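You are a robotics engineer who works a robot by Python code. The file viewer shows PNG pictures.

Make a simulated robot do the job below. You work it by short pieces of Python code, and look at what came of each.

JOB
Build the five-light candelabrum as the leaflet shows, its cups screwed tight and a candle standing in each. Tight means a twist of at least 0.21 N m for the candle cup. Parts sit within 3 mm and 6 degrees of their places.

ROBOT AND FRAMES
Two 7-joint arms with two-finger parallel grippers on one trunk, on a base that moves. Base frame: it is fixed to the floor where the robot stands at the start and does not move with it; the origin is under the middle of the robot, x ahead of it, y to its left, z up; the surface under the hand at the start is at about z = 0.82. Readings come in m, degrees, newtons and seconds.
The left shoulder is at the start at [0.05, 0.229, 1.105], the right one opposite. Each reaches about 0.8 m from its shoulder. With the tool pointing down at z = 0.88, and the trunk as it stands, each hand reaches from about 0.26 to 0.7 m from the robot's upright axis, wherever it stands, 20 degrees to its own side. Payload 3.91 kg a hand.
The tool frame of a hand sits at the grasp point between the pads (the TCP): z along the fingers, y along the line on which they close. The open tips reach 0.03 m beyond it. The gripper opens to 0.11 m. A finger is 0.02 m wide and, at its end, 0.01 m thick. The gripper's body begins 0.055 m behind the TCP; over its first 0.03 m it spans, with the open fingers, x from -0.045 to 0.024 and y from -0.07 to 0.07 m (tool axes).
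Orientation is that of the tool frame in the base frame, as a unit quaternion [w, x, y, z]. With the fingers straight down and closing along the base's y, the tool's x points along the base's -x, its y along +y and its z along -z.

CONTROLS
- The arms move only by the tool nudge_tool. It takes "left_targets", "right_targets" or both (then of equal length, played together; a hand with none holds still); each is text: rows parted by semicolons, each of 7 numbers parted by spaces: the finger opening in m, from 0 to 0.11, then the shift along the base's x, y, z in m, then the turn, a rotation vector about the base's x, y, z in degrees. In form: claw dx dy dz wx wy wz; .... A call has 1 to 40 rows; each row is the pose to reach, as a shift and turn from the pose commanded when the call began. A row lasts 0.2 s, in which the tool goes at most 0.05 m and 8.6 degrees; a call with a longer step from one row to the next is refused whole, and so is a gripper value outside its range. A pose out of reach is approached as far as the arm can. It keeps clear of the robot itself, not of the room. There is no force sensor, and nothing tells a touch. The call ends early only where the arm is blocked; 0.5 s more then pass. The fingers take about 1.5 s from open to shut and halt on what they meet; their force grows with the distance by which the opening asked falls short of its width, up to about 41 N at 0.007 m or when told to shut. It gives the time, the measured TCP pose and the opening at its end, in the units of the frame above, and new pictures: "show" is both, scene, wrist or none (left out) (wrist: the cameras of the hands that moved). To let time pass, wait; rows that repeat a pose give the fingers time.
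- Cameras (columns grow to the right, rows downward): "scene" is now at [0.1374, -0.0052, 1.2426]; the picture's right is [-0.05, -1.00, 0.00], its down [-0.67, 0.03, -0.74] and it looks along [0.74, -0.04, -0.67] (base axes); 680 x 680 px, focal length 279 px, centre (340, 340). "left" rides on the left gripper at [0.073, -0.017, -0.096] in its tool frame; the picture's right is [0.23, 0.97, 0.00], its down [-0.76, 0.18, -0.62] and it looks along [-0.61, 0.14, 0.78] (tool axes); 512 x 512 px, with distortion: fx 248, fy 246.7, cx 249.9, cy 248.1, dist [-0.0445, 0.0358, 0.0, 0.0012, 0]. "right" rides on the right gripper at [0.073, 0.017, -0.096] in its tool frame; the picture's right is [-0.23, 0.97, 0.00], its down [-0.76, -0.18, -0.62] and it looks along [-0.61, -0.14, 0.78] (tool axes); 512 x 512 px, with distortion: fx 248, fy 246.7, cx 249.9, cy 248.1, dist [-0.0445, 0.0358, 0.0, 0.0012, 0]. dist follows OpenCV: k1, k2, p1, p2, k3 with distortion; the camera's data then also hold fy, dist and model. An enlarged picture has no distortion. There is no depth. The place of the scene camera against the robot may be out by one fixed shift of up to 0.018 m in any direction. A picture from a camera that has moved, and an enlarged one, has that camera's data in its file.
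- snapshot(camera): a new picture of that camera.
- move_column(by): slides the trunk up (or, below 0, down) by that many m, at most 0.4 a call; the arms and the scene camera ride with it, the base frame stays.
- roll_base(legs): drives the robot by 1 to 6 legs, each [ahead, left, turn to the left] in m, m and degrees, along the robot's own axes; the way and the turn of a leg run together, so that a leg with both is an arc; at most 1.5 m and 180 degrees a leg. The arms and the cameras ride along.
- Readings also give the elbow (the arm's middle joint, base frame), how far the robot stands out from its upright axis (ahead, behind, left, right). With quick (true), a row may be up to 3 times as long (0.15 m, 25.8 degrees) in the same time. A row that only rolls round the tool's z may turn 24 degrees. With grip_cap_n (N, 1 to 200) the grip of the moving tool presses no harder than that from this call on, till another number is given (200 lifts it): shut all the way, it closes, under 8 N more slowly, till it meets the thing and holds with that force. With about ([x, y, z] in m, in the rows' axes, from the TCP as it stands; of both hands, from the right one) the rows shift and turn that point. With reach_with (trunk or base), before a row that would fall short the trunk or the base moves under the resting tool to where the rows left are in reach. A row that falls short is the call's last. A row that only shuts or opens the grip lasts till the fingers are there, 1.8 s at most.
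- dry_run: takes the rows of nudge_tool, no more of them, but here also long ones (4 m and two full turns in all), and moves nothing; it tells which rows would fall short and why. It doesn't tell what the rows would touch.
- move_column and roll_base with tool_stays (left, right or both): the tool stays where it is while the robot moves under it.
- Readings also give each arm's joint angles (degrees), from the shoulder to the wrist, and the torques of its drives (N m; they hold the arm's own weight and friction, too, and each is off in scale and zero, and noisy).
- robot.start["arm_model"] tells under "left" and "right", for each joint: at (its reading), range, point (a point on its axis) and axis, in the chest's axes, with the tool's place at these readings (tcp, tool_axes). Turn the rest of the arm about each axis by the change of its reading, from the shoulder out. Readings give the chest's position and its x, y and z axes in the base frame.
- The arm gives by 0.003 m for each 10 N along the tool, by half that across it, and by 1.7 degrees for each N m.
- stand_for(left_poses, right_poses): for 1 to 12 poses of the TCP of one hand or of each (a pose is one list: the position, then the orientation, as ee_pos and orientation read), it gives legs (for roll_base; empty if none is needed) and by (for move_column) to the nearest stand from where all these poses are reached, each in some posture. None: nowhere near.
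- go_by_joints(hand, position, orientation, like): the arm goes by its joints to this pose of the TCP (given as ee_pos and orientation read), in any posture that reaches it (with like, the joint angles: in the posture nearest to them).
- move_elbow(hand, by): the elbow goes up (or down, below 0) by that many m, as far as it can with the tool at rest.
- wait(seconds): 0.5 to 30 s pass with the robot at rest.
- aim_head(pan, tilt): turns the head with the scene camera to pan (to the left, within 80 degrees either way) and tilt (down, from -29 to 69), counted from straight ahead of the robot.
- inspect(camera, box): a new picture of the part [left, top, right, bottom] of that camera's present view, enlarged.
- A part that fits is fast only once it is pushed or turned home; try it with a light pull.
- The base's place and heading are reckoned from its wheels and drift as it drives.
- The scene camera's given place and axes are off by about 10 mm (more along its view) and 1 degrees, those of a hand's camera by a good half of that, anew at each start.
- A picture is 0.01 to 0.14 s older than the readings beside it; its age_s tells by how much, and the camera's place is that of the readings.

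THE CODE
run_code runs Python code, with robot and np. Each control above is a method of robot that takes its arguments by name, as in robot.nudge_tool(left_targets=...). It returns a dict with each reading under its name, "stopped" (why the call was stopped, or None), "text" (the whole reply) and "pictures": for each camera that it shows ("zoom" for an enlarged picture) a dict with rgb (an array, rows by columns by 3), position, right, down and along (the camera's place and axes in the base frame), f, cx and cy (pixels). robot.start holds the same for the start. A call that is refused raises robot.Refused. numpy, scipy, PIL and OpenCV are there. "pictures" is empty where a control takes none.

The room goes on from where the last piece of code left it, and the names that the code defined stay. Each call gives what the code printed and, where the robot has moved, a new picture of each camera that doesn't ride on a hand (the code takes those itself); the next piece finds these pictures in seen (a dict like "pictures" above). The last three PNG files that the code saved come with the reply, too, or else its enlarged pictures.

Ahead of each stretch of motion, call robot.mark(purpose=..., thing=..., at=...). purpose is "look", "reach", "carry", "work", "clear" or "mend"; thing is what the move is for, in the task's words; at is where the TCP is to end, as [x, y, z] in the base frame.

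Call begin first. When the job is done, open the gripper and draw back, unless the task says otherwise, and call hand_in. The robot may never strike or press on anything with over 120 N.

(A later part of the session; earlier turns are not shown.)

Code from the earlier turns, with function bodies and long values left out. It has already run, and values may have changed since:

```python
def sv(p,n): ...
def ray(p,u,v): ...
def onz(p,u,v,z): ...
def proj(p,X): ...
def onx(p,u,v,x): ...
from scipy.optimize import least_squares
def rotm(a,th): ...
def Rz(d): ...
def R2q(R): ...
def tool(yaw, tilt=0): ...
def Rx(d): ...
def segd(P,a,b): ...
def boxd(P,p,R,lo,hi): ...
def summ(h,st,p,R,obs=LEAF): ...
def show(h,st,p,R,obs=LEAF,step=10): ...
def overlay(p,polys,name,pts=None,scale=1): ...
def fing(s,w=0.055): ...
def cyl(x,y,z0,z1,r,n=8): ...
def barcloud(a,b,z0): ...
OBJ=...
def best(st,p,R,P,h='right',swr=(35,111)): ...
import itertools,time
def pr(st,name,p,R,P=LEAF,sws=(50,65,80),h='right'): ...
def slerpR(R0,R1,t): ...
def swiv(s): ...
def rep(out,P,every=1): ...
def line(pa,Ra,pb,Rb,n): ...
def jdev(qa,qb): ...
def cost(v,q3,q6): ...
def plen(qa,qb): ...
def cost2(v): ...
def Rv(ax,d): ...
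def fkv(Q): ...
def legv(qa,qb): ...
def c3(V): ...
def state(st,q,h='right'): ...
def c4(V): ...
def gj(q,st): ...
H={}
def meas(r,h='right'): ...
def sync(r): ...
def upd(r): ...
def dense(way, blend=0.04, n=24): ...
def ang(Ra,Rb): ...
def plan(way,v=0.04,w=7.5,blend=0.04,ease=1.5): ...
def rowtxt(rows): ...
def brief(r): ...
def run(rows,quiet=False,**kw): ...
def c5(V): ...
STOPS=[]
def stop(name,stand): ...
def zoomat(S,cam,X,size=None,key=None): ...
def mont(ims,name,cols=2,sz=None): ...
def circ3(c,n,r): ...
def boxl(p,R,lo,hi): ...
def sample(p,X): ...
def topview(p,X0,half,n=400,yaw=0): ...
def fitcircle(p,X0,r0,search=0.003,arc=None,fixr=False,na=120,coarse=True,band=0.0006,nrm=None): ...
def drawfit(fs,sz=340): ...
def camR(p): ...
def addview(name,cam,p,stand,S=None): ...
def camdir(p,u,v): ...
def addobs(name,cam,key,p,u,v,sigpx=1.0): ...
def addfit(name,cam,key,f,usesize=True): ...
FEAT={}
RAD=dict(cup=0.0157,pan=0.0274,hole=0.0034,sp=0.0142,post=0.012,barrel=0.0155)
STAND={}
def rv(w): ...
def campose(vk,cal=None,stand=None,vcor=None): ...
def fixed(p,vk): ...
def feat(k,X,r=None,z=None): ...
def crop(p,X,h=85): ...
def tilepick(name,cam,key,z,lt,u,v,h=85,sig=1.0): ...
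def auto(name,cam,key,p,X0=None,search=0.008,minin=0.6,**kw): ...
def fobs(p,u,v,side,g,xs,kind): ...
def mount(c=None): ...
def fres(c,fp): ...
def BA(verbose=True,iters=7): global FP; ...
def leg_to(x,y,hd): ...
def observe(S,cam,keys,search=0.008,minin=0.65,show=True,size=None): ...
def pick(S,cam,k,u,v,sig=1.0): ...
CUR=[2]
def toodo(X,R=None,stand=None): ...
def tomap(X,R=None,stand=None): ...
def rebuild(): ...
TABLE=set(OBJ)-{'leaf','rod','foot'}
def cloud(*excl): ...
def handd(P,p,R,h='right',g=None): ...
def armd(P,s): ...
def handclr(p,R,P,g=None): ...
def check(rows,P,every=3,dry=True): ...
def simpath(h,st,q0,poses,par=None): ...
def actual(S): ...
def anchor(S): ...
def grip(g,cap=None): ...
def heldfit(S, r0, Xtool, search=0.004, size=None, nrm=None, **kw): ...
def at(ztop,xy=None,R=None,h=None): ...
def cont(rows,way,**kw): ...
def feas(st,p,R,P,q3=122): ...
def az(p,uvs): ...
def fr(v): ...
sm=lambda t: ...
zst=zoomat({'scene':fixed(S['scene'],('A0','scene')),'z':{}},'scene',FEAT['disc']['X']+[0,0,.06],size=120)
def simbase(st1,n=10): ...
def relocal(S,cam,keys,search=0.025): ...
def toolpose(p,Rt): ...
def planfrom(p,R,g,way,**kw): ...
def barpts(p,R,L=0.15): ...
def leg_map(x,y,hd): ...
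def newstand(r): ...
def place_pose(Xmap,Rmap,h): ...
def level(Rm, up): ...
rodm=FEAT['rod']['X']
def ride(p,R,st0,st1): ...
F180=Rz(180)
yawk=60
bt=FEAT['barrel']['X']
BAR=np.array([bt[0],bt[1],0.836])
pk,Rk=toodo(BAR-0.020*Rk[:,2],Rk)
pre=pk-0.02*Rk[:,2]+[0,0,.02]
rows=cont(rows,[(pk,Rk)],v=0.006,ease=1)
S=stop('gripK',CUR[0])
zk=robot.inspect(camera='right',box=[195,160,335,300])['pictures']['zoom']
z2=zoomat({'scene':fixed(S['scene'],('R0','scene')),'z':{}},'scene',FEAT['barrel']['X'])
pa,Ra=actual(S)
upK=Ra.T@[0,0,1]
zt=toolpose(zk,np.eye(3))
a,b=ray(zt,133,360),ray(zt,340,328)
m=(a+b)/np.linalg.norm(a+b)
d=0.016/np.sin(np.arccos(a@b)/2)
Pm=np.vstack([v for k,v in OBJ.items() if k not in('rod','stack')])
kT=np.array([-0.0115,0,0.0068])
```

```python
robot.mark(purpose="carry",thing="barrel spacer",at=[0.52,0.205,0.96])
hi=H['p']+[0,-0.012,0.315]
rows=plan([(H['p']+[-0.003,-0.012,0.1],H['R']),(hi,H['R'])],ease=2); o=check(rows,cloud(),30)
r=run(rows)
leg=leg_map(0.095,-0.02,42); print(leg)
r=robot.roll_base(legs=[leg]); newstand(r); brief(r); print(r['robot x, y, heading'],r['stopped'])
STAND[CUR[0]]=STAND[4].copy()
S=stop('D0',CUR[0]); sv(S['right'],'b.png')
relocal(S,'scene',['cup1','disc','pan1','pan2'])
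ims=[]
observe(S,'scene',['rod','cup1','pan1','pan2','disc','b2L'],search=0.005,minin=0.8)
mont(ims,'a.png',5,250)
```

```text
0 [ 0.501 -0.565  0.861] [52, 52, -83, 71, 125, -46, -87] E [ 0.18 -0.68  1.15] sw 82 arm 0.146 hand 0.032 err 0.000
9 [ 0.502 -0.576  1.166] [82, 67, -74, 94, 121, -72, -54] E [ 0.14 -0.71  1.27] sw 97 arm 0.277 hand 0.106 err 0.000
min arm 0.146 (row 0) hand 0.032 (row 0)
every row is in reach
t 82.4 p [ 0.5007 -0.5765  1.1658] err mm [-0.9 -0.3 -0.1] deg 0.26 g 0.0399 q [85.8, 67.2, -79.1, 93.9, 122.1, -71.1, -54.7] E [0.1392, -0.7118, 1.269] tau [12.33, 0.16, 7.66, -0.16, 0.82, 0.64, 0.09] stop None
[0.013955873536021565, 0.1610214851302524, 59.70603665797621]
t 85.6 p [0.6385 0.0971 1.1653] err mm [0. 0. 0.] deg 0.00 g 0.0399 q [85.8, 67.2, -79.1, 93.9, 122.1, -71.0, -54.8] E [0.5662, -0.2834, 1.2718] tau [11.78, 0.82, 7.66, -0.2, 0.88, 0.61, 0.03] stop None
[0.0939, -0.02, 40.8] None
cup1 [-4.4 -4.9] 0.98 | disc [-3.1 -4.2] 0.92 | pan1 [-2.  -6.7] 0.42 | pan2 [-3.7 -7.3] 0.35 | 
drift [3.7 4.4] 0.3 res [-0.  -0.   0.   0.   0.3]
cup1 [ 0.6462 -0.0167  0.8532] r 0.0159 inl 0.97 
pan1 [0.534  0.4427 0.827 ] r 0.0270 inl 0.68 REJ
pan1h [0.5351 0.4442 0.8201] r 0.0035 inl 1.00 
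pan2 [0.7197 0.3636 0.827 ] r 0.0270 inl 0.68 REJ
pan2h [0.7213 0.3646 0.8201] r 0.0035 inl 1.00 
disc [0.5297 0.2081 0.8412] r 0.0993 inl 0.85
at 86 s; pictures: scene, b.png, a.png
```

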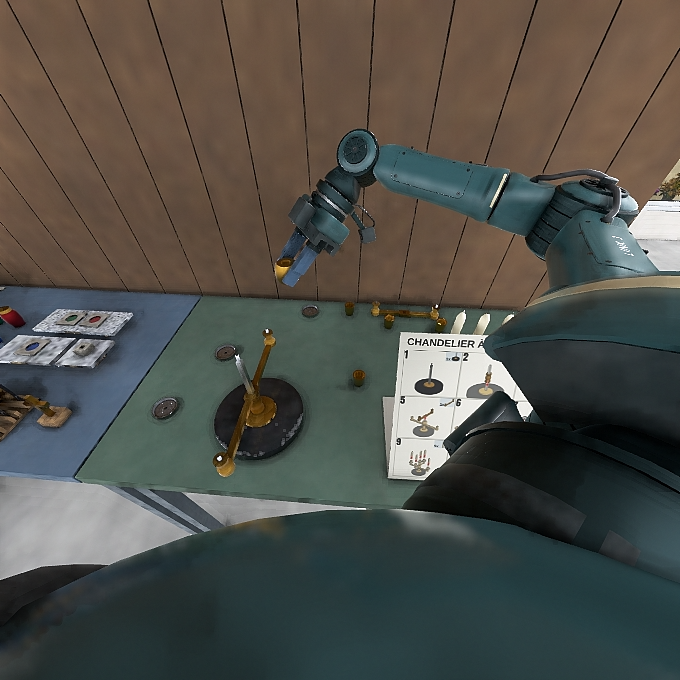

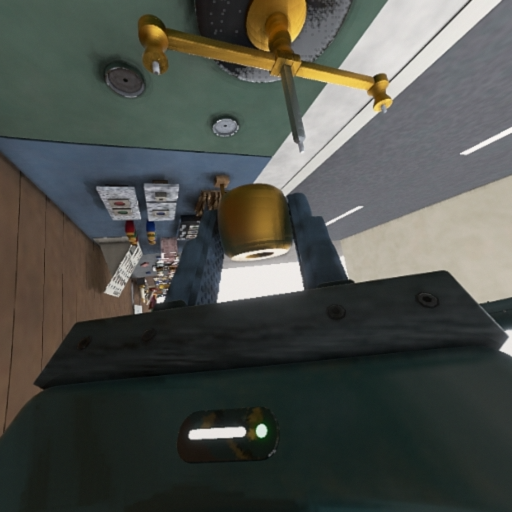

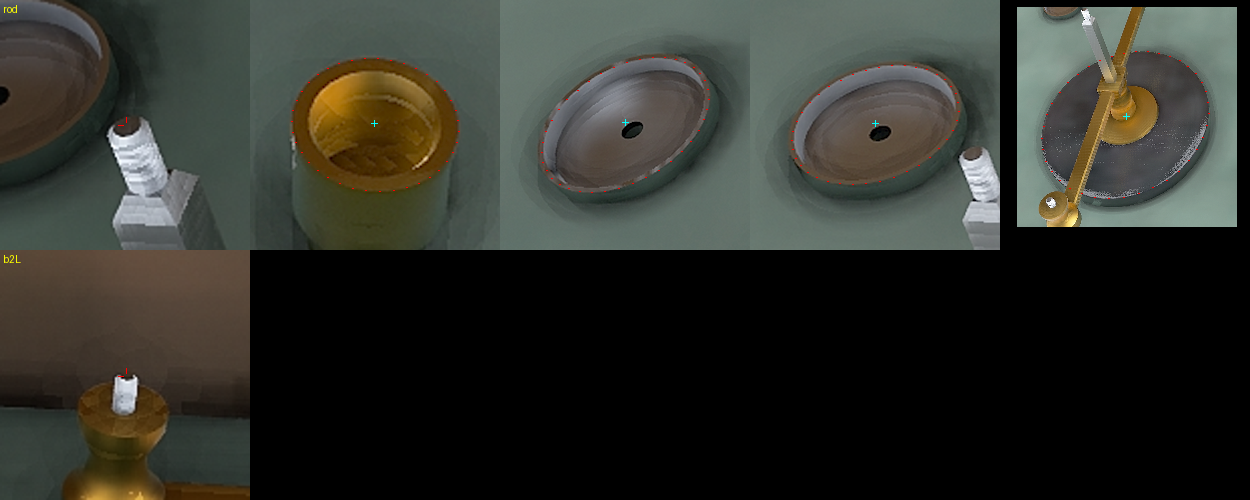

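```python
pick(S,'scene','rod',127,126);pick(S,'scene','b2L',125,376)
ims=[]; observe(S,'right',['rod','pan1','pan2','n1','f1'],search=0.004,minin=0.85); mont(ims,'c.png',5,250); SD0=S
BA(False); anchor(S); rodm=FEAT['rod']['X']
Rp=level(tool(40,42)@F180,upK); ph,Rh=place_pose(rodm+[0,0,0.035+0.006],Rp,kT)
rows=plan([(ph+[0,0,0.025],Rh),(ph,Rh)],v=0.03,w=7,ease=2.5,blend=0.02); o=check(rows,cloud(),4)
r=run(rows)
S=stop('hovK',CUR[0]); sv(S['right'],'b.png')
zk2=robot.inspect(camera='right',box=[185,135,325,275])['pictures']['zoom']; addview('hovK','right',S['right'],CUR[0],S)
z2=zoomat({'scene':fixed(S['scene'],('D0','scene')),'z':{}},'scene',rodm+[0,0,.01]); mont([zk2,z2],'a.png')
```

```text
pan1 [0.53   0.4477 0.827 ] r 0.0281 inl 1.00 
pan1h [0.5297 0.4488 0.8201] r 0.0035 inl 1.00 
pan2 [0.7164 0.3672 0.827 ] r 0.0272 inl 0.48 REJ
pan2h [0.717  0.3691 0.8201] r 0.0035 inl 1.00 
anchor shift mm [ 0.3  0.5 -0.1] deg 0.13
0 [0.637 0.099 1.164] [86, 67, -79, 95, 121, -70, -53] E [ 0.57 -0.28  1.27] sw 95 arm 0.130 hand 0.136 err 0.000
4 [0.602 0.125 1.146] [87, 70, -84, 114, 98, -52, -12] E [ 0.56 -0.3   1.27] sw 92 arm 0.131 hand 0.107 err 0.000
8 [0.561 0.155 1.126] [86, 62, -87, 128, 58, -60, 48] E [ 0.58 -0.25  1.27] sw 91 arm 0.125 hand 0.064 err 0.000
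12 [0.522 0.185 1.101] [82, 42, -89, 128, 41, -88, 88] E [ 0.59 -0.15  1.24] sw 93 arm 0.105 hand 0.032 err 0.000
14 [0.52  0.186 1.079] [80, 40, -92, 127, 37, -88, 91] E [ 0.59 -0.14  1.24] sw 92 arm 0.096 hand 0.011 err 0.000
min arm 0.096 (row 14) hand 0.011 (row 14)
every row is in reach
t 89.1 p [0.5197 0.1866 1.0804] err mm [0.1 0.3 1.2] deg 0.46 g 0.0399 q [81.3, 40.9, -92.3, 127.2, 37.8, -87.3, 90.6] E [0.5888, -0.1438, 1.2398] tau [12.23, -0.16, 6.55, 0.82, -1.21, 0.04, -0.01] stop None
at 89 s; pictures: scene, c.png, b.png, a.png
```

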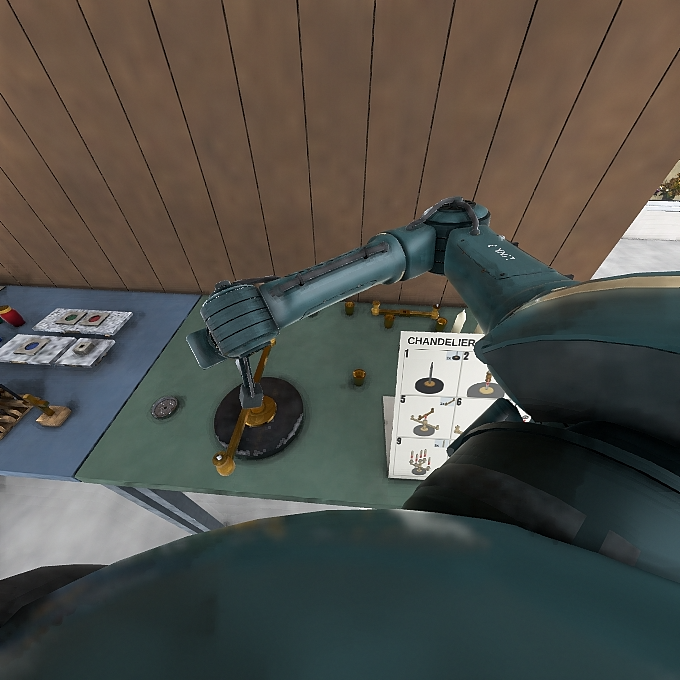

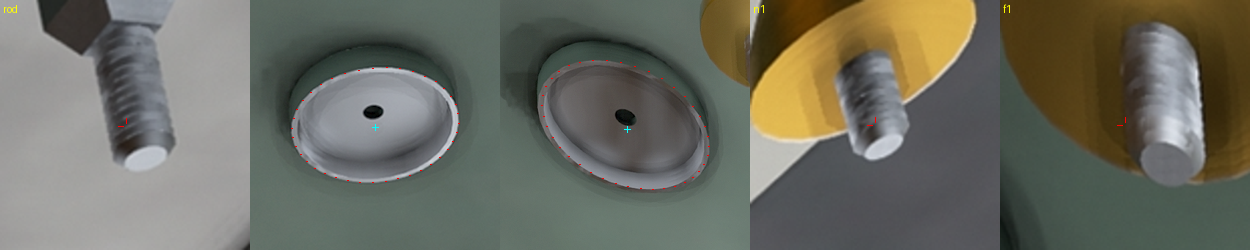

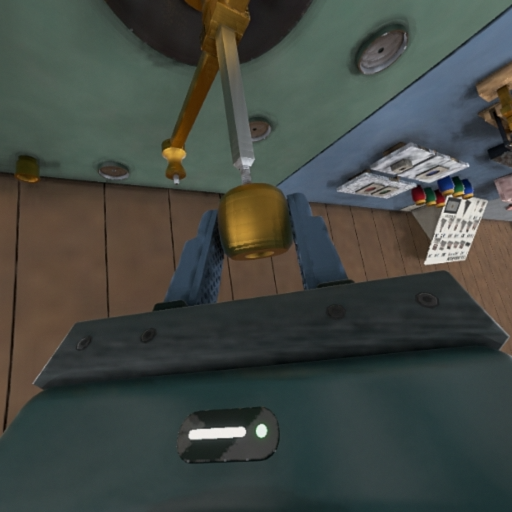

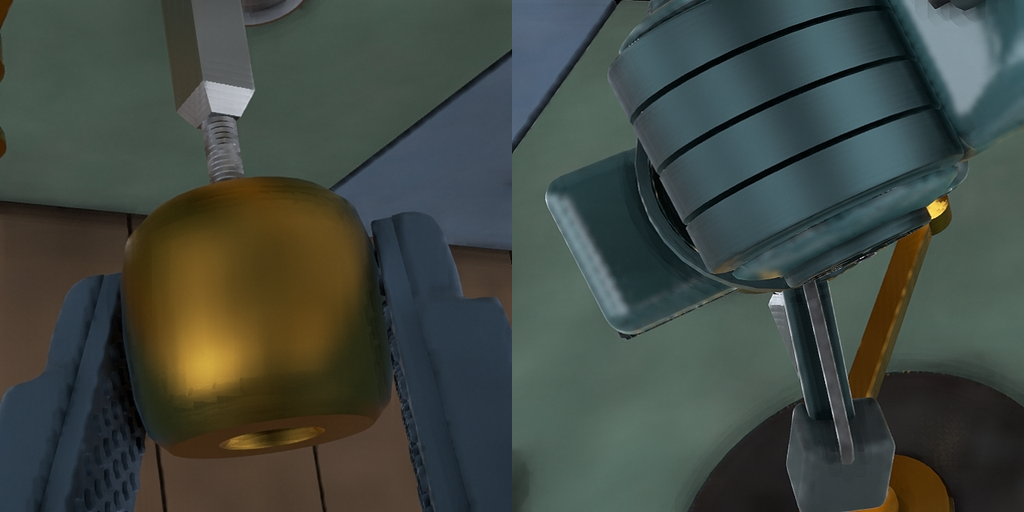

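```python
pick(SD0,'right','rod',145,158,1.2)
ims=[]; observe(S,'right',['pan1','pan2'],search=0.005,minin=0.9)
BA(); rodm=FEAT['rod']['X']; print(rodm)
zf=fixed(zk2,('hovK','right')); pa,Ra=actual(S)
def frod(v):
    P_=[np.array([v[0]+a*.005,v[1]+b*.005,v[2]]) for a,b in ((1,-1),(-1,-1),(-1,1))]
    return (proj(zf,P_)-np.array([(176,113),(204,81),(254,92)])).ravel()
o=least_squares(frod,[*rodm[:2],1.02],x_scale=1e-3); print('square top',o.x,(o.x-rodm)*1000,o.fun.round(1))
kt=pa+Ra@kT; print('barrel top - rod',(kt-rodm)*1000)
V=np.array([0,0,1.])
overlay(zf,[circ3(kt,V,.016),circ3(kt,V,.0077),circ3(kt-.035*V,V,.016),circ3(rodm-.012*V,V,.003),np.array([rodm,rodm-.06*V])],'a.png',scale=2)
```

```text
pan1 [0.5359 0.4434 0.8277] r 0.0271 inl 0.53 REJ
pan1h [0.5365 0.4454 0.8208] r 0.0035 inl 1.00 
pan2 [0.7228 0.365  0.827 ] r 0.0272 inl 0.53 REJ
pan2h [0.7244 0.3664 0.8201] r 0.0035 inl 1.00 
chi2 106 n 144 fp [ 0.0006  0.0098  0.0294 -0.0023] fchi 6.4
right [-1.1  2.  -6.3] [ 0.72 -0.77 -0.47] +- [0.2 0.4 0.6] [0.04 0.04 0.05]
scene [ 10.    3.1 -12.2] [-0.3  -0.02  0.02] +- [0.8 0.8 0.8] [0.06 0.06 0.05]
stand {5: [2.12, -2.75, -0.16], 6: [0.91, 13.97, 1.55]} view [(('D0', 'right'), [0.45, -0.09, -0.18, -0.05, -0.06, -0.06]), (('hovK', 'right'), [-0.34, -0.07, -0.09, -0.01, 0.04, 0.02])]
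z {'cand': (0.972, 0.001), 'cup': (0.8553, 0.0007), 'hole': (0.8224, 0.0007), 'pan': (0.8283, 0.0007), 'plate': (0.8222, 0.0008), 'stud': (0.8703, 0.0007)} r {'barrel': 0.01604, 'cup': 0.01596, 'disc': 0.09911, 'hole': 0.0035, 'pan': 0.02798, 'sp': 0.01446}
worst [(('s1', 'right'), 'leafTR', 2.2, 5.8), (('R0', 'scene'), 'cand5', 0.9, 1.3), (('s1', 'right'), 'cand5', 0.9, 1.1), (('A0', 'scene'), 'disc', 0.5, 1.1)]
[0.5289 0.2076 1.0412]
square top [0.5311 0.2085 1.0235] [  2.1758   0.8378 -17.6997] [ 0.6 -0.  -1.   0.7  0.4 -0.7]
barrel top - rod [-0.7766  0.3992 41.5183]
at 89 s; pictures: a.png
```

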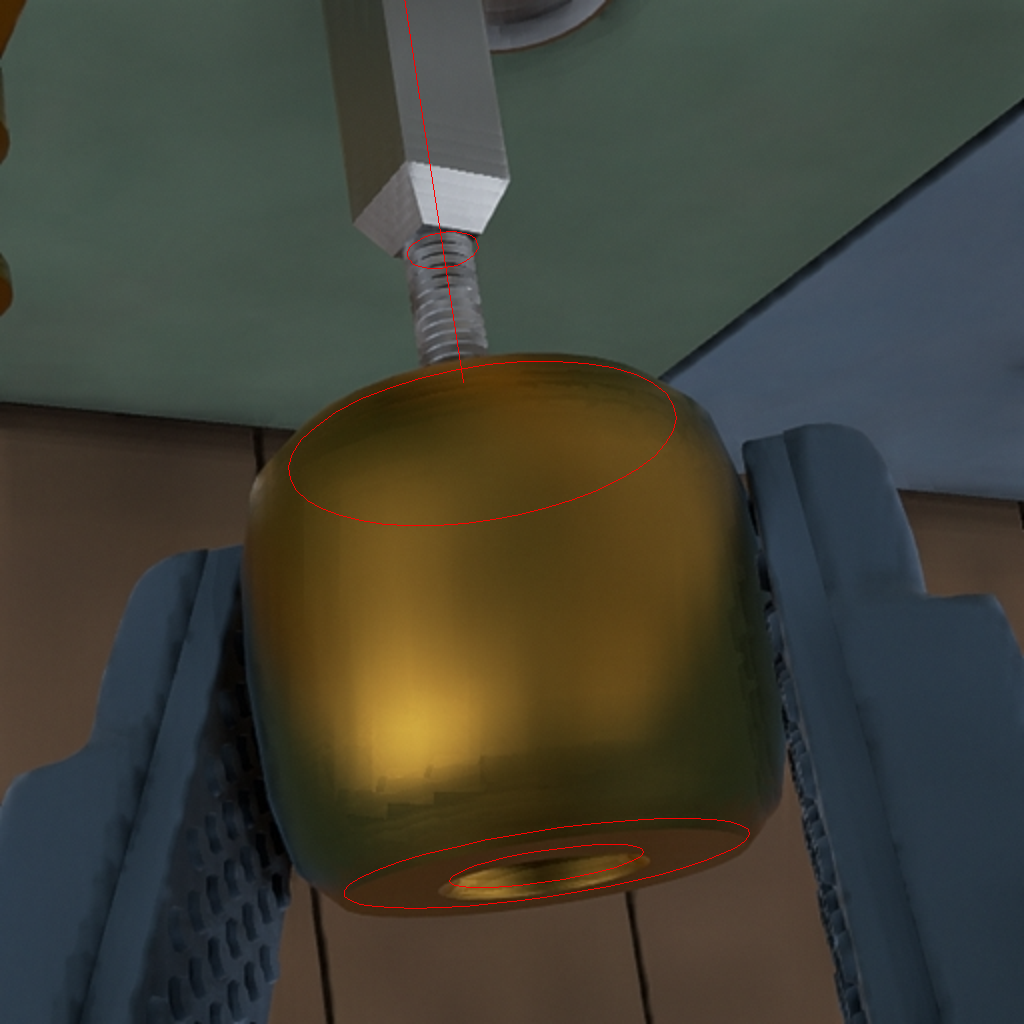

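```python
ZT=0.8203
f=fitcircle(zf,kt+[0,0,.0004],0.016,search=0.0015,band=0.0008,arc=(140,300),coarse=False); print(f['c']-kt,f['r'],f['inl'])
zt=toolpose(zk2,np.eye(3)); a,b=ray(zt,167,451),ray(zt,376,421); m=(a+b)/np.linalg.norm(a+b); d=0.016/np.sin(np.arccos(a@b)/2); print('by size',zt['position']+m*d)
pk0,Rk0=actual([s for s in STOPS if s['name']=='gripK'][0]); print('by pick',Rk0.T@(FEAT['barrel']['X']-pk0),FEAT['barrel']['X'])
zs_=fixed(zst,('A0','scene')); f2=fitcircle(zs_,rodm*[1,1,0]+[0,0,.915],RAD['sp'],search=0.003); uv=proj(zs_,f2['c']); print('spacer top',onx(zs_,*uv,rodm[0]))
mont([drawfit(f,500)],'a.png',1,500)
```

```text
[0.0018 0.0017 0.0004] 0.017274744680382644 0.5666666666666667
by size [-0.0093  0.0001  0.0035]
by pick [-0.0103  0.      0.0077] [ 0.5082 -0.5559  0.8533]
spacer top [0.5289 0.2079 0.9161]
at 89 s; pictures: a.png
```

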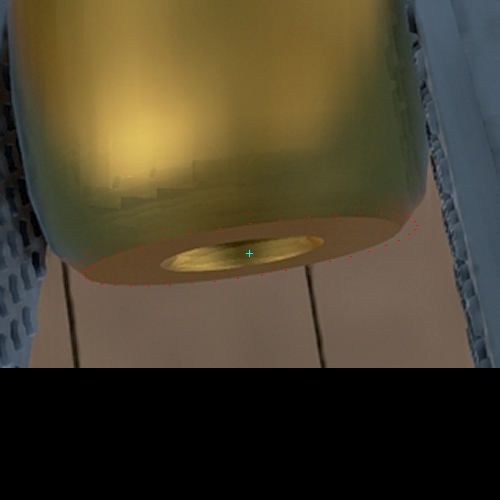

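```python
anchor(S); kT=np.array([-0.0112,0,0.0066])
r=robot.move_elbow(hand='right',by=0.07); upd(r); brief(r)
rodk=rodm+[0.0005,0.0003,0]
p1_,R1_=place_pose(rodk+[0,0,0.035-0.026],Rp,kT); p2_,_=place_pose([rodm[0],rodm[1],0.963+0.001],Rp,kT)
rows=plan([(p1_+[0,0,0.029],R1_),(p1_,R1_)],v=0.005,ease=1,blend=0.002)
rows=cont(rows,[(p2_+[0,0,0.008],R1_)],v=0.016,ease=2); rows=cont(rows,[(p2_,R1_)],v=0.004,ease=1)
o=check(rows,cloud('rod','stack'),30)
r=run(rows,grip_cap_n=14)
S=stop('downK',CUR[0]); sv(S['right'],'b.png')
zk3=robot.inspect(camera='right',box=[185,135,325,275])['pictures']['zoom']; sv(zk3,'a.png')
```

```text
anchor shift mm [-0.   0.1  0.8] deg 0.40
t 90.2 p [0.5175 0.1861 1.0794] err mm [-2.1 -0.3 -0.6] deg 0.12 g 0.0399 q [98.6, 37.9, -111.2, 127.1, 42.6, -78.0, 101.8] E [0.5829, -0.1292, 1.3091] tau [12.2, -0.2, 6.44, -0.4, -1.0, -0.27, 0.0] stop None
0 [0.52  0.187 1.078] [98, 38, -111, 127, 42, -78, 102] E [ 0.59 -0.13  1.31] sw 76 arm 0.153 hand 0.119 err 0.000
18 [0.521 0.186 0.961] [76, 37, -110, 118, 22, -76, 103] E [ 0.58 -0.13  1.21] sw 84 arm 0.056 hand 0.002 err 0.000
min arm 0.056 (row 18) hand 0.002 (row 18)
every row is in reach
t 94.2 p [0.5215 0.1876 0.961 ] err mm [ 0.9  1.3 -0.4] deg 0.16 g 0.0401 q [83.1, 33.6, -118.8, 117.2, 23.8, -72.9, 109.5] E [0.583, -0.1054, 1.2424] tau [11.41, -0.15, 4.95, 1.93, -0.72, -0.21, 0.16] stop None
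at 94 s; pictures: scene, b.png, a.png
```

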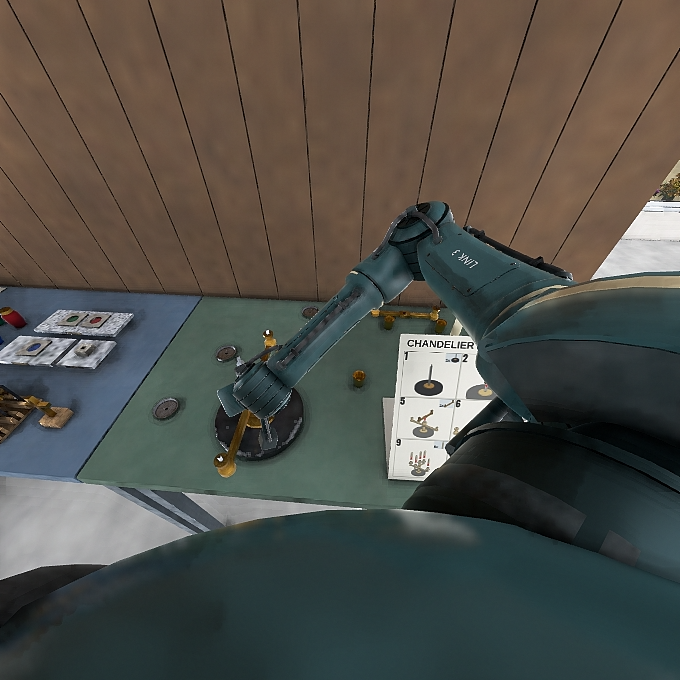

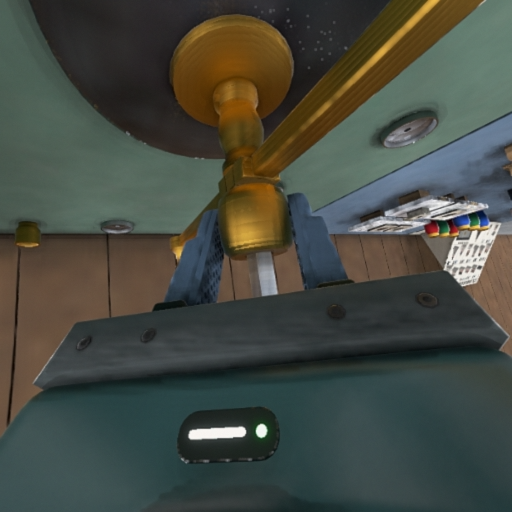

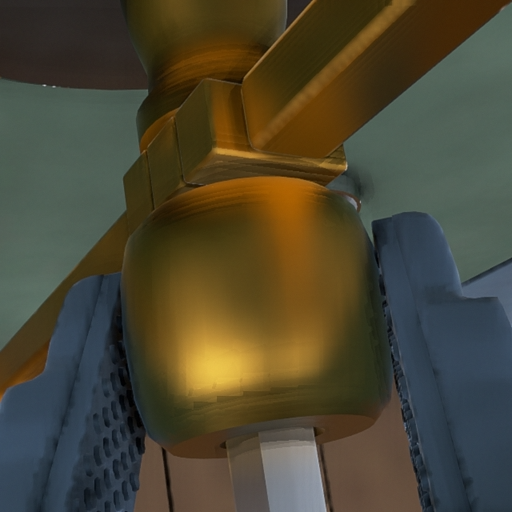

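```python
x0,y0,h0=H['r']['robot x, y, heading']
seen_=set()
for X in [(0.88,0.1),(0.9,0.1),(0.86,0.2),(0.92,0.0),(0.9,-0.2),(0.92,-0.25),(0.93,-0.16),(0.95,-0.1),(0.95,0.1),(0.97,0.1),(0.97,-0.2),(0.99,0),(0.8,0.3),(0.85,0.3),(0.88,-0.4),(0.9,-0.45)]:
    r=robot.stand_for(right_poses=[[*X,0.852]+R2q(tool(-90,0))])
    if r['legs'] is None: print(X,None); continue
    p=np.array([x0,y0,0.]);h=h0
    for a,l,t in r['legs']: p=p+Rz(h)@[a,l,0]; h+=t
    print(X,tomap(p)[:2].round(3),round(h+1.5),r['by'])
zf=fixed(S['scene'],('D0','scene')); print('edge',[onz(zf,*uv,ZT)[:2] for uv in [(76,479),(300,497),(400,505)]])
```

```text
(0.88, 0.1) [0.158 0.138] 72 -0.2
(0.9, 0.1) [0.158 0.138] 72 -0.2
(0.86, 0.2) [0.158 0.138] 72 -0.2
(0.92, 0.0) [0.154 0.032] 72 -0.2
(0.9, -0.2) [ 0.149 -0.074] 57 -0.2
(0.92, -0.25) [ 0.149 -0.074] 57 -0.2
(0.93, -0.16) [ 0.149 -0.074] 72 -0.2
(0.95, -0.1) [ 0.149 -0.074] 72 -0.2
(0.95, 0.1) [0.158 0.138] 72 -0.2
(0.97, 0.1) None
(0.97, -0.2) None
(0.99, 0) None
(0.8, 0.3) [0.163 0.244] 42 -0.2
(0.85, 0.3) [0.163 0.244] 72 -0.1
(0.88, -0.4) [ 0.144 -0.18 ] 57 -0.2
(0.9, -0.45) [ 0.139 -0.285] 57 -0.2
edge [array([0.3669, 0.5424]), array([0.3686, 0.0877]), array([ 0.3694, -0.1034])]
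at 94 s; pictures: scene
```

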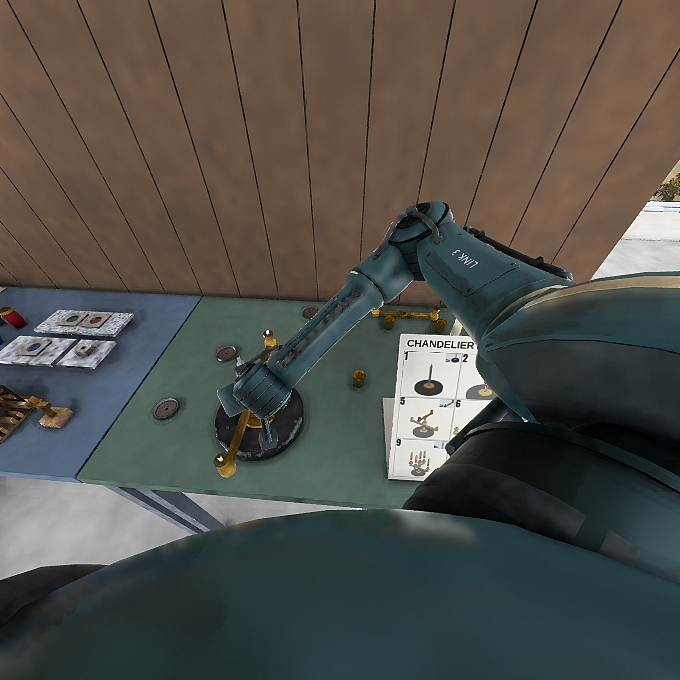

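```python
OBJ['stack']=np.vstack([cyl(*rodm[:2],0.86,0.916,0.0145),cyl(*rodm[:2],0.93,0.963,0.02)]); rebuild()
bl,br=FEAT['b2L']['X'],FEAT['b2R']['X']; hub2=(bl+br)/2; ybar2=np.degrees(np.arctan2(*(bl-br)[1::-1])); print(hub2,ybar2,np.linalg.norm(bl-br))
Pm=np.vstack([v for k,v in OBJ.items() if k not in('bar2',)])
for xb in (0.15,0.125):
    out=[]
    for yb,hd,cz,tl in itertools.product([-0.1,-0.05,0,0.05,0.1],[55,62,70,78],[1.12,1.16,1.2,1.24,1.275],[0,20,35]):
        R=tool(ybar2-180,tl); p=np.array([hub2[0],hub2[1],ZT+.0015])-R@[-.01*(tl>0),0,.03]
        b=feas((xb,yb,hd,cz),p,R,Pm,q3=128)
        if b: out.append((float(b[0]),b[1],b[2],yb,hd,cz,tl))
    out.sort(reverse=True); print(xb); print(*out[:12],sep='\n')
```

```text
[ 0.9301 -0.1581  0.8703] 88.74523596340744 0.19018066957885385
0.15
(0.089, 30, 33, -0.1, 70, 1.275, 0)
(0.085, 20, 30, -0.1, 78, 1.275, 20)
(0.085, 20, 29, -0.05, 70, 1.275, 0)
(0.083, 40, 32, -0.1, 78, 1.275, 0)
(0.083, 20, 29, -0.05, 78, 1.275, 20)
(0.082, 20, 28, -0.05, 70, 1.275, 20)
(0.08, 30, 28, -0.1, 62, 1.275, 0)
(0.08, 20, 25, -0.05, 78, 1.275, 0)
(0.077, 30, 27, -0.1, 70, 1.275, 20)
(0.076, 30, 26, -0.05, 62, 1.275, 0)
(0.076, 20, 25, 0, 70, 1.275, 20)
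(0.075, 20, 27, 0.05, 78, 1.24, 35)
0.125
(0.029, 40, 31, -0.05, 70, 1.2, 20)
(0.028, 40, 29, -0.1, 70, 1.2, 20)
(0.026, 40, 27, -0.05, 62, 1.2, 0)
(0.024, 50, 28, -0.1, 62, 1.2, 0)
(0.02, 20, 24, -0.05, 78, 1.2, 35)
(0.018, 70, 23, 0.1, 70, 1.16, 35)
(0.018, 40, 23, -0.05, 62, 1.2, 20)
(0.017, 40, 23, 0, 62, 1.2, 20)
(0.016, 50, 22, 0, 78, 1.2, 35)
(0.011, 70, 32, -0.1, 78, 1.2, 20)
(0.007, 70, 28, 0, 70, 1.2, 20)
(0.005, 80, 34, -0.1, 70, 1.2, 0)
at 94 s; pictures: none, as the robot has not moved
```

```python
robot.mark(purpose="clear",thing="barrel spacer",at=[0.5,0.16,1.05])
r=grip(0.056)
p0=H['p'].copy(); Rv2=toodo(hub2,tool(ybar2-180,0))[1]
rows=plan([(p0-0.05*H['R'][:,2],H['R']),(p0+[-0.015,-0.05,0.14],slerpR(H['R'],Rv2,0.2),0.05),([0.74,0.0,1.15],Rv2,0.042)],ease=2,blend=0.05); o=check(rows,cloud(),3)
sv_=(H['p'],H['R'],H['q']); H['p'],H['R'],H['q']=rows[-1][0],Rv2,o[-1]['q']; s=simbase((0.15,-0.09,68.5,1.275)); H['p'],H['R'],H['q']=sv_
print(s['q'].round(),s['E'],armd(cloud(),s))
o=simpath('right',(0.15,-0.09,68.5,1.275),s['q'],line(rows[-1][0],Rv2,toodo(hub2*[1,1,0]+[0,0,.95]),Rv2,8)+line(toodo(hub2*[1,1,0]+[0,0,.95]),Rv2,toodo(hub2*[1,1,0]+[0,0,.852]),Rv2,4)); rep(o,cloud('bar2'),3)
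```

```text
t 94.8 p [0.519  0.1864 0.9615] err mm [-1.6  0.1  0.1] deg 0.26 g 0.0563 q [83.0, 33.6, -118.9, 117.3, 23.6, -73.0, 109.6] E [0.5826, -0.107, 1.2391] tau [11.91, 0.34, 4.89, 1.38, -0.58, -0.22, 0.03] stop None
0 [0.516 0.182 0.968] [83, 34, -118, 119, 24, -74, 109] E [ 0.58 -0.11  1.24] sw 77 arm 0.079 hand 0.008 err 0.000
3 [0.502 0.147 1.062] [94, 44, -110, 133, 42, -78, 95] E [ 0.59 -0.16  1.29] sw 79 arm 0.135 hand 0.024 err 0.000
6 [0.578 0.094 1.116] [106, 62, -107, 125, 75, -70, 45] E [ 0.57 -0.26  1.32] sw 82 arm 0.170 hand 0.082 err 0.000
9 [0.676 0.037 1.137] [108, 65, -105, 101, 95, -81, -1] E [ 0.57 -0.27  1.32] sw 85 arm 0.176 hand 0.127 err 0.000
12 [ 0.74 -0.    1.15] [108, 60, -106, 80, 99, -91, -27] E [ 0.57 -0.25  1.33] sw 84 arm 0.181 hand 0.171 err 0.000
min arm 0.079 (row 0) hand 0.008 (row 0)
every row is in reach
[ 118.  102. -101.  109.   90. -107.  -11.] [ 0.6541 -0.2743  1.2515] 0.11630707691232386
0 [ 0.763 -0.023  1.125] [116, 105, -102, 106, 87, -104, -17] E [ 0.64 -0.29  1.24] sw 102 arm 0.110 hand 0.168 err 0.000
3 [ 0.831 -0.091  1.05 ] [110, 110, -108, 92, 83, -91, -36] E [ 0.63 -0.31  1.24] sw 95 arm 0.104 hand 0.164 err 0.000
6 [ 0.899 -0.159  0.975] [108, 105, -122, 67, 91, -75, -56] E [ 0.64 -0.29  1.24] sw 80 arm 0.110 hand 0.089 err 0.000
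9 [ 0.922 -0.182  0.901] [90, 89, -143, 48, 132, -53, -74] E [ 0.68 -0.22  1.26] sw 39 arm 0.122 hand 0.037 err 0.000
11 [ 0.922 -0.182  0.852] [60, 78, -133, 37, 157, -49, -85] E [ 0.68 -0.18  1.22] sw 18 arm 0.100 hand 0.029 err 0.000
at 95 s; pictures: scene
```

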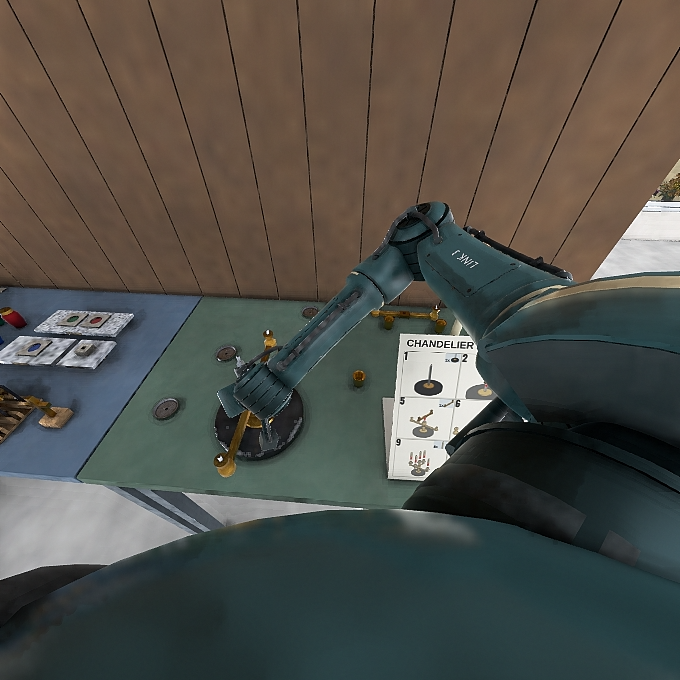

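```python
rows=plan([(p0-0.05*H['R'][:,2],H['R']),(p0+[-0.015,-0.05,0.14],slerpR(H['R'],Rv2,0.2),0.05),([0.80,-0.04,1.13],Rv2,0.042)],ease=2,blend=0.05); o=check(rows,cloud(),30)
stF=(0.152,-0.11,61.5,1.275)
sv_=(H['p'],H['R'],H['q']); H['p'],H['R'],H['q']=rows[-1][0],Rv2,o[-1]['q']; s=simbase(stF); H['p'],H['R'],H['q']=sv_
print(s['q'].round(),s['E'],armd(cloud(),s))
o=simpath('right',stF,s['q'],line(rows[-1][0],Rv2,toodo(hub2*[1,1,0]+[0,0,.95]),Rv2,8)+line(toodo(hub2*[1,1,0]+[0,0,.95]),Rv2,toodo(hub2*[1,1,0]+[0,0,.852]),Rv2,4)); rep(o,cloud('bar2'),3)
robot.mark(purpose="reach",thing="short arm",at=toodo(hub2*[1,1,0]+[0,0,.852]).tolist())
r=run(rows)
def legs_map(pts):
    x0,y0,h0=H['r']['robot x, y, heading']; L=[]
    for x,y,hd in pts:
        X=toodo([x,y,0]); hd=hd-np.degrees(STAND[CUR[0]][2]); d=Rz(h0).T@np.array([X[0]-x0,X[1]-y0,0]); t=np.radians(hd-h0)
        a=d[:2] if abs(t)<1e-3 else np.linalg.solve(np.array([[np.sin(t),-(1-np.cos(t))],[1-np.cos(t),np.sin(t)]])/t,d[:2])
        L.append([float(a[0]),float(a[1]),float(hd-h0)]); x0,y0,h0=X[0],X[1],hd
    return L
legs=legs_map([(0.105,-0.09,64),(0.155,-0.10,64)]); print(legs)
r=robot.roll_base(legs=legs,tool_stays='right'); newstand(r); brief(r); print(r['robot x, y, heading'],r['stopped'])
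S=stop('F0',CUR[0]); sv(S['right'],'b.png')
```

```text
0 [0.516 0.183 0.968] [83, 34, -118, 119, 24, -74, 109] E [ 0.58 -0.11  1.24] sw 77 arm 0.079 hand 0.008 err 0.000
14 [ 0.8  -0.04  1.13] [104, 59, -106, 65, 98, -90, -41] E [ 0.58 -0.24  1.32] sw 82 arm 0.173 hand 0.204 err 0.000
min arm 0.079 (row 0) hand 0.008 (row 0)
every row is in reach
[ 113.   89. -105.   94.   91.  -98.  -21.] [ 0.6602 -0.3031  1.2789] 0.1348725682640596
0 [ 0.815 -0.058  1.108] [111, 91, -106, 92, 90, -95, -25] E [ 0.66 -0.31  1.27] sw 93 arm 0.132 hand 0.205 err 0.000
3 [ 0.861 -0.111  1.04 ] [104, 94, -111, 81, 90, -83, -38] E [ 0.65 -0.32  1.27] sw 85 arm 0.127 hand 0.154 err 0.000
6 [ 0.906 -0.164  0.973] [94, 89, -118, 63, 101, -69, -54] E [ 0.66 -0.3   1.27] sw 69 arm 0.127 hand 0.087 err 0.000
9 [ 0.922 -0.182  0.901] [75, 79, -120, 47, 121, -57, -66] E [ 0.68 -0.26  1.25] sw 48 arm 0.114 hand 0.037 err 0.000
11 [ 0.922 -0.182  0.852] [60, 71, -115, 36, 133, -53, -73] E [ 0.68 -0.23  1.21] sw 40 arm 0.089 hand 0.029 err 0.000
t 98.2 p [ 0.7996 -0.0415  1.1304] err mm [-0.4 -1.5  0.4] deg 0.13 g 0.0426 q [110.8, 57.6, -116.4, 64.8, 103.6, -87.0, -42.0] E [0.5743, -0.2398, 1.331] tau [12.56, -3.25, 5.08, -1.33, -0.13, 0.07, 0.05] stop None
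[[-0.05371241891136928, -0.04885501816664606, 21.646690322079692], [0.012930616876462199, -0.04932341378284915, 0.0]]
t 104.2 p [ 0.8    -0.0493  1.1303] err mm [0. 0. 0.] deg 0.00 g 0.0426 q [122.4, 89.3, -114.7, 84.3, 89.1, -97.6, -29.8] E [0.62, -0.2868, 1.2812] tau [6.13, -7.42, 5.87, -0.15, -0.05, -0.03, 0.04] stop stopped in leg 2: the robot was blocked (the scanner: something stands in the base's way); the commanded pose is now the measured one
["stopped in leg 2: the robot was blocked (the scanner: something stands in the base's way); the commanded pose is now the measured one"]
[0.1092, -0.0974, 62.0] stopped in leg 2: the robot was blocked (the scanner: something stands in the base's way); the commanded pose is now the measured one
at 104 s; pictures: scene, b.png
```

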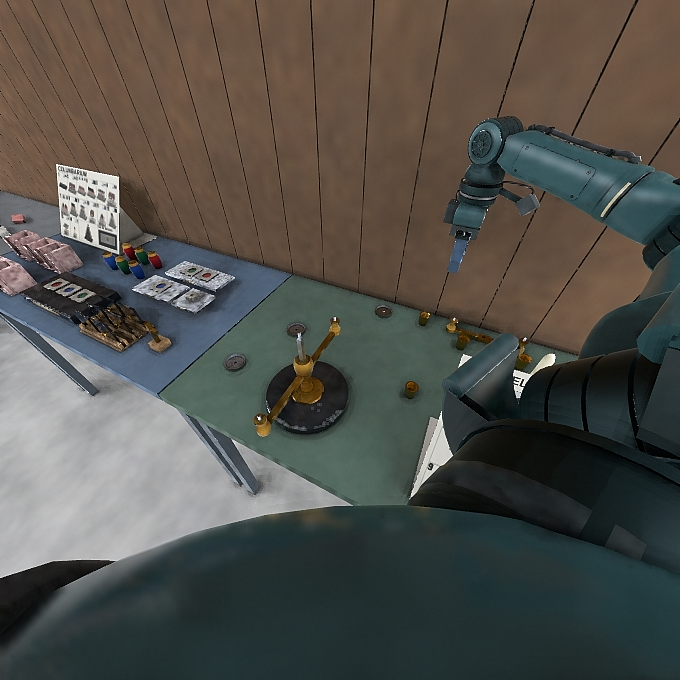

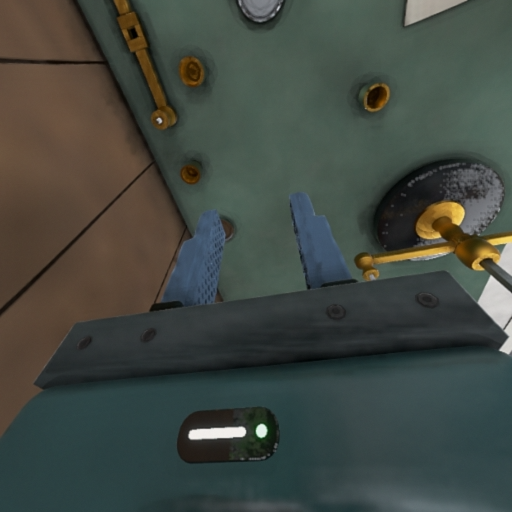

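```python
relocal(S,'right',['cup1','cup2','cup3'])
ims=[]
observe(S,'right',['cup1','cup2','cup3','b2L','disc'],search=0.003,minin=0.8)
observe(S,'scene',['rod','cup1','pan1','pan2','disc'],search=0.005,minin=0.8)
mont(ims,'a.png',5,250)
print('true stand',tomap([0.1092,-0.0974,0]),62+np.degrees(STAND[CUR[0]][2]),H['st'])
L4=robot.snapshot(camera='left')['pictures']['left']; sv(L4,'b.png')
z=robot.inspect(camera='left',box=[0,0,200,200])['pictures']['zoom']; sv(z,'c.png')
```

```text
cup1 [-0.5 -6.2] 1.0 | cup2 [ 0.4 -9.2] 1.0 | cup3 [-1.  -8.6] 1.0 | 
drift [-1.   5.3] 0.59 res [-0.3  0.1  0.2 -0.1  0.1 -0.   0.5]
cup1 [ 0.6452 -0.0167  0.8552] r 0.0160 inl 1.00 
cup2 [0.9234 0.0217 0.8554] r 0.0159 inl 1.00 
cup3 [ 0.8696 -0.103   0.8553] r 0.0160 inl 1.00 
disc [0.5301 0.2072 0.8433] r 0.0983 inl 0.56 REJ
cup1 [ 0.6486 -0.0186  0.8552] r 0.0160 inl 0.96 
pan1 [0.5375 0.441  0.8283] r 0.0271 inl 0.72 REJ
pan1h [0.5386 0.4426 0.8214] r 0.0035 inl 1.00 
pan2 [0.7243 0.3625 0.827 ] r 0.0271 inl 0.60 REJ
pan2h [0.7259 0.3638 0.8201] r 0.0035 inl 1.00 
disc [0.5324 0.2061 0.8433] r 0.0992 inl 0.79 REJ
true stand [ 0.1166 -0.0945  0.    ] 64.14274274992242 (0.1095, -0.0968, 61.912683045191805, 1.2745)
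at 104 s; pictures: a.png, b.png, c.png
```

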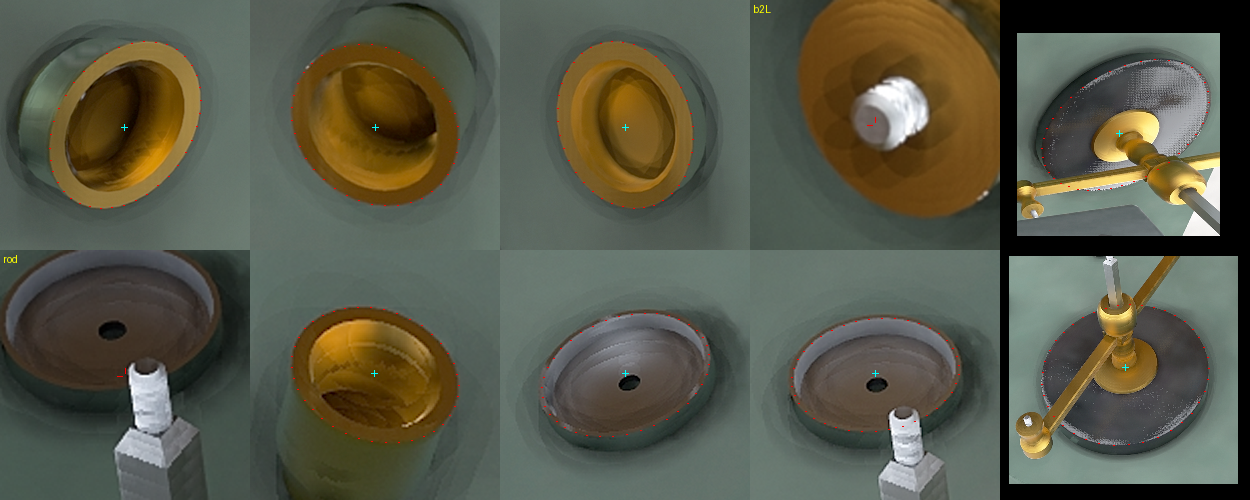

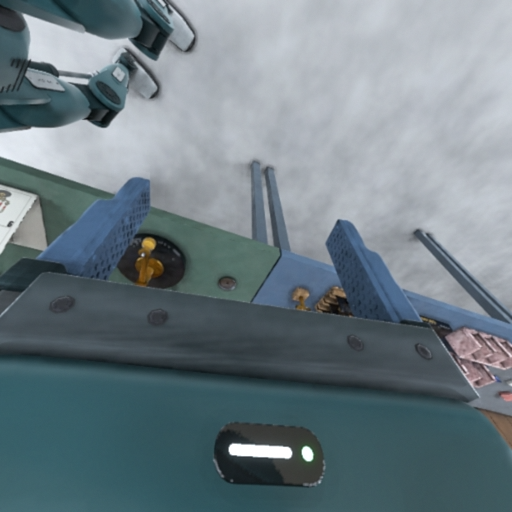

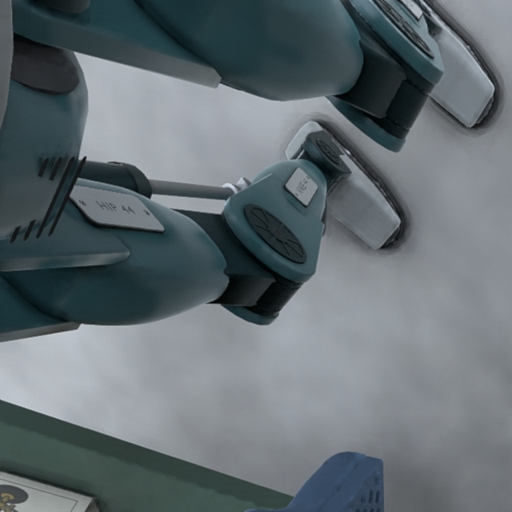

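```python
pick(S,'right','b2L',873,125,1.2);pick(S,'scene','rod',147,365); BA(); anchor(S)
bl,br=FEAT['b2L']['X'],FEAT['b2R']['X']; hub2=(bl+br)/2; ybar2=np.degrees(np.arctan2(*(bl-br)[1::-1])); ub=Rz(ybar2)@[1,0,0]; across=Rz(ybar2-90)@[1,0,0]
for lam in (8,10,12):
    R2m=rotm(ub,np.radians(-lam))@tool(ybar2-180,0)
    tipc=np.array([hub2[0],hub2[1],ZT+0.0012+0.021*np.sin(np.radians(lam))])
    p2,R2o=toodo(tipc-0.03*R2m[:,2],R2m); print(lam,R2m[:,2])
    rows=plan([(p2+[-0.01,0.01,0.11],R2o,0.04),(p2,R2o,0.036)],v=0.03,ease=2,blend=0.04); o=check(rows,cloud('bar2'),4)
```

```text
chi2 115 n 152 fp [ 0.0007  0.0098  0.0293 -0.0024] fchi 6.8
right [-1.1  2.  -6.5] [ 0.72 -0.78 -0.48] +- [0.2 0.4 0.6] [0.04 0.04 0.05]
scene [  9.9   3.1 -12.3] [-0.31 -0.04  0.01] +- [0.8 0.8 0.8] [0.06 0.06 0.05]
stand {6: [0.87, 14.01, 1.57], 7: [-1.65, 19.82, 2.19]} view [(('F0', 'right'), [0.49, -0.3, -0.32, -0.04, -0.06, -0.04]), (('F0', 'scene'), [-0.89, 0.59, -0.09, 0.01, 0.04, 0.06])]
z {'cand': (0.9722, 0.001), 'cup': (0.8556, 0.0007), 'hole': (0.8226, 0.0007), 'pan': (0.8285, 0.0007), 'plate': (0.8224, 0.0008), 'stud': (0.8705, 0.0007)} r {'barrel': 0.01604, 'cup': 0.01596, 'disc': 0.09909, 'hole': 0.0035, 'pan': 0.02797, 'sp': 0.01446}
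worst [(('s1', 'right'), 'leafTR', 2.1, 5.8), (('R0', 'scene'), 'cand5', 1.0, 1.4), (('s1', 'right'), 'cand5', 0.9, 1.1), (('A0', 'scene'), 'disc', 0.4, 1.1)]
anchor shift mm [ 0.3  0.3 -0.3] deg 0.09
8 [ 0.1391 -0.0031 -0.9903]
0 [ 0.803 -0.053  1.125] [121, 90, -114, 84, 89, -97, -30] E [ 0.62 -0.29  1.28] sw 95 arm 0.134 hand 0.202 err 0.000
4 [ 0.852 -0.113  1.05 ] [112, 94, -116, 76, 87, -82, -42] E [ 0.61 -0.31  1.27] sw 87 arm 0.124 hand 0.163 err 0.000
8 [ 0.901 -0.175  0.966] [96, 89, -124, 57, 101, -61, -57] E [ 0.62 -0.28  1.27] sw 65 arm 0.125 hand 0.078 err 0.000
12 [ 0.916 -0.191  0.861] [59, 71, -117, 30, 137, -48, -77] E [ 0.63 -0.21  1.21] sw 35 arm 0.077 hand 0.029 err 0.000
13 [ 0.916 -0.192  0.854] [55, 69, -113, 27, 138, -49, -79] E [ 0.63 -0.21  1.2 ] sw 35 arm 0.068 hand 0.030 err 0.000
min arm 0.068 (row 13) hand 0.029 (row 12)
every row is in reach
10 [ 0.1736 -0.0038 -0.9848]
0 [ 0.803 -0.053  1.125] [121, 90, -114, 84, 88, -97, -30] E [ 0.62 -0.29  1.28] sw 95 arm 0.134 hand 0.202 err 0.000
4 [ 0.851 -0.113  1.05 ] [112, 94, -116, 77, 85, -82, -41] E [ 0.61 -0.31  1.26] sw 87 arm 0.123 hand 0.163 err 0.000
8 [ 0.9   -0.175  0.966] [98, 90, -124, 60, 98, -59, -55] E [ 0.62 -0.29  1.27] sw 66 arm 0.125 hand 0.077 err 0.000
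12 [ 0.915 -0.191  0.862] [62, 73, -120, 36, 134, -44, -74] E [ 0.63 -0.22  1.22] sw 35 arm 0.086 hand 0.029 err 0.000
13 [ 0.915 -0.192  0.855] [58, 72, -116, 34, 135, -44, -75] E [ 0.63 -0.22  1.21] sw 35 arm 0.078 hand 0.029 err 0.000
min arm 0.078 (row 13) hand 0.029 (row 12)
every row is in reach
12 [ 0.2079 -0.0046 -0.9781]
0 [ 0.803 -0.053  1.125] [121, 90, -114, 84, 88, -97, -30] E [ 0.62 -0.29  1.28] sw 95 arm 0.134 hand 0.202 err 0.000
4 [ 0.851 -0.113  1.05 ] [112, 95, -116, 78, 84, -82, -41] E [ 0.61 -0.31  1.26] sw 87 arm 0.122 hand 0.163 err 0.000
8 [ 0.9   -0.175  0.967] [99, 92, -124, 63, 94, -58, -52] E [ 0.61 -0.3   1.26] sw 67 arm 0.124 hand 0.077 err 0.000
12 [ 0.914 -0.191  0.862] [65, 75, -123, 41, 131, -40, -70] E [ 0.63 -0.23  1.22] sw 36 arm 0.092 hand 0.029 err 0.000
13 [ 0.914 -0.192  0.855] [61, 74, -119, 39, 132, -40, -72] E [ 0.63 -0.22  1.22] sw 35 arm 0.086 hand 0.029 err 0.000
min arm 0.086 (row 13) hand 0.029 (row 12)
every row is in reach
at 104 s; pictures: scene
```

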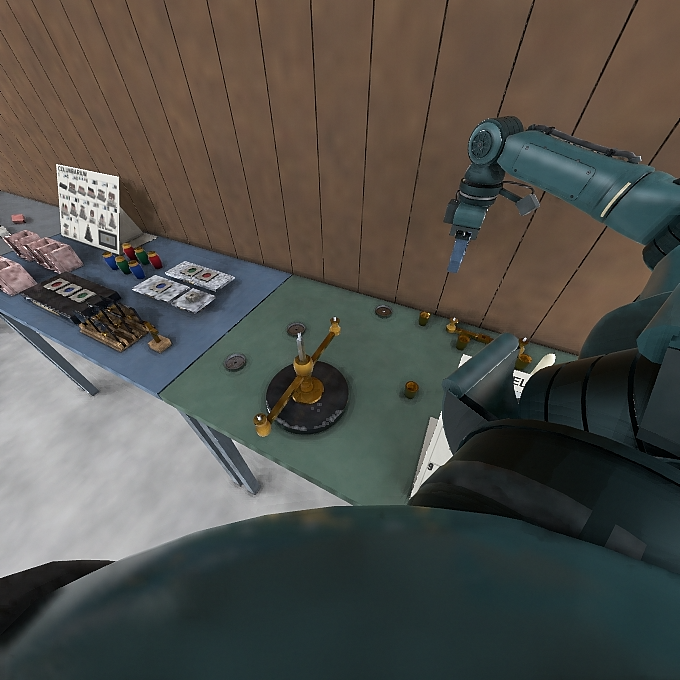

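```python
ZT=0.8205; lam=8
R2m=rotm(ub,np.radians(-lam))@tool(ybar2-180,0)
tipc=np.array([hub2[0],hub2[1],ZT+0.0008+0.026*np.sin(np.radians(lam))])
p2,R2o=toodo(tipc-0.03*R2m[:,2],R2m)
rows=plan([(p2+[-0.01,0.01,0.11],R2o,0.04),(p2+[0,0,.03],R2o,0.036)],v=0.03,ease=2,blend=0.04); r=run(rows)
S=stop('preB2',CUR[0]); sv(S['right'],'b.png'); print('arm clearance',armd(cloud('bar2'),state(H['st'],H['q'])))
ims=[]; observe(S,'right',['cup2','cup3','b2L'],search=0.003,minin=0.8); mont(ims,'c.png',5,250)
zh2=zoomat({'right':fixed(S['right'],('preB2','right')),'z':{}},'right',hub2*[1,1,0]+[0,0,.832],size=100); sv(zh2,'a.png')
```

```text
t 107.4 p [ 0.9166 -0.1913  0.8849] err mm [0.1 0.6 0.3] deg 0.35 g 0.0357 q [66.9, 75.0, -121.5, 36.2, 132.8, -48.4, -74.4] E [0.6345, -0.223, 1.2255] tau [6.55, 6.29, 1.97, -3.77, -0.16, 0.14, 0.1] stop None
arm clearance 0.09447221798413583
cup2 [0.9204 0.0246 0.8556] r 0.0156 inl 0.43 REJ
cup3 [ 0.8692 -0.1029  0.8556] r 0.0159 inl 0.63 REJ
at 107 s; pictures: scene, b.png, c.png, a.png
```

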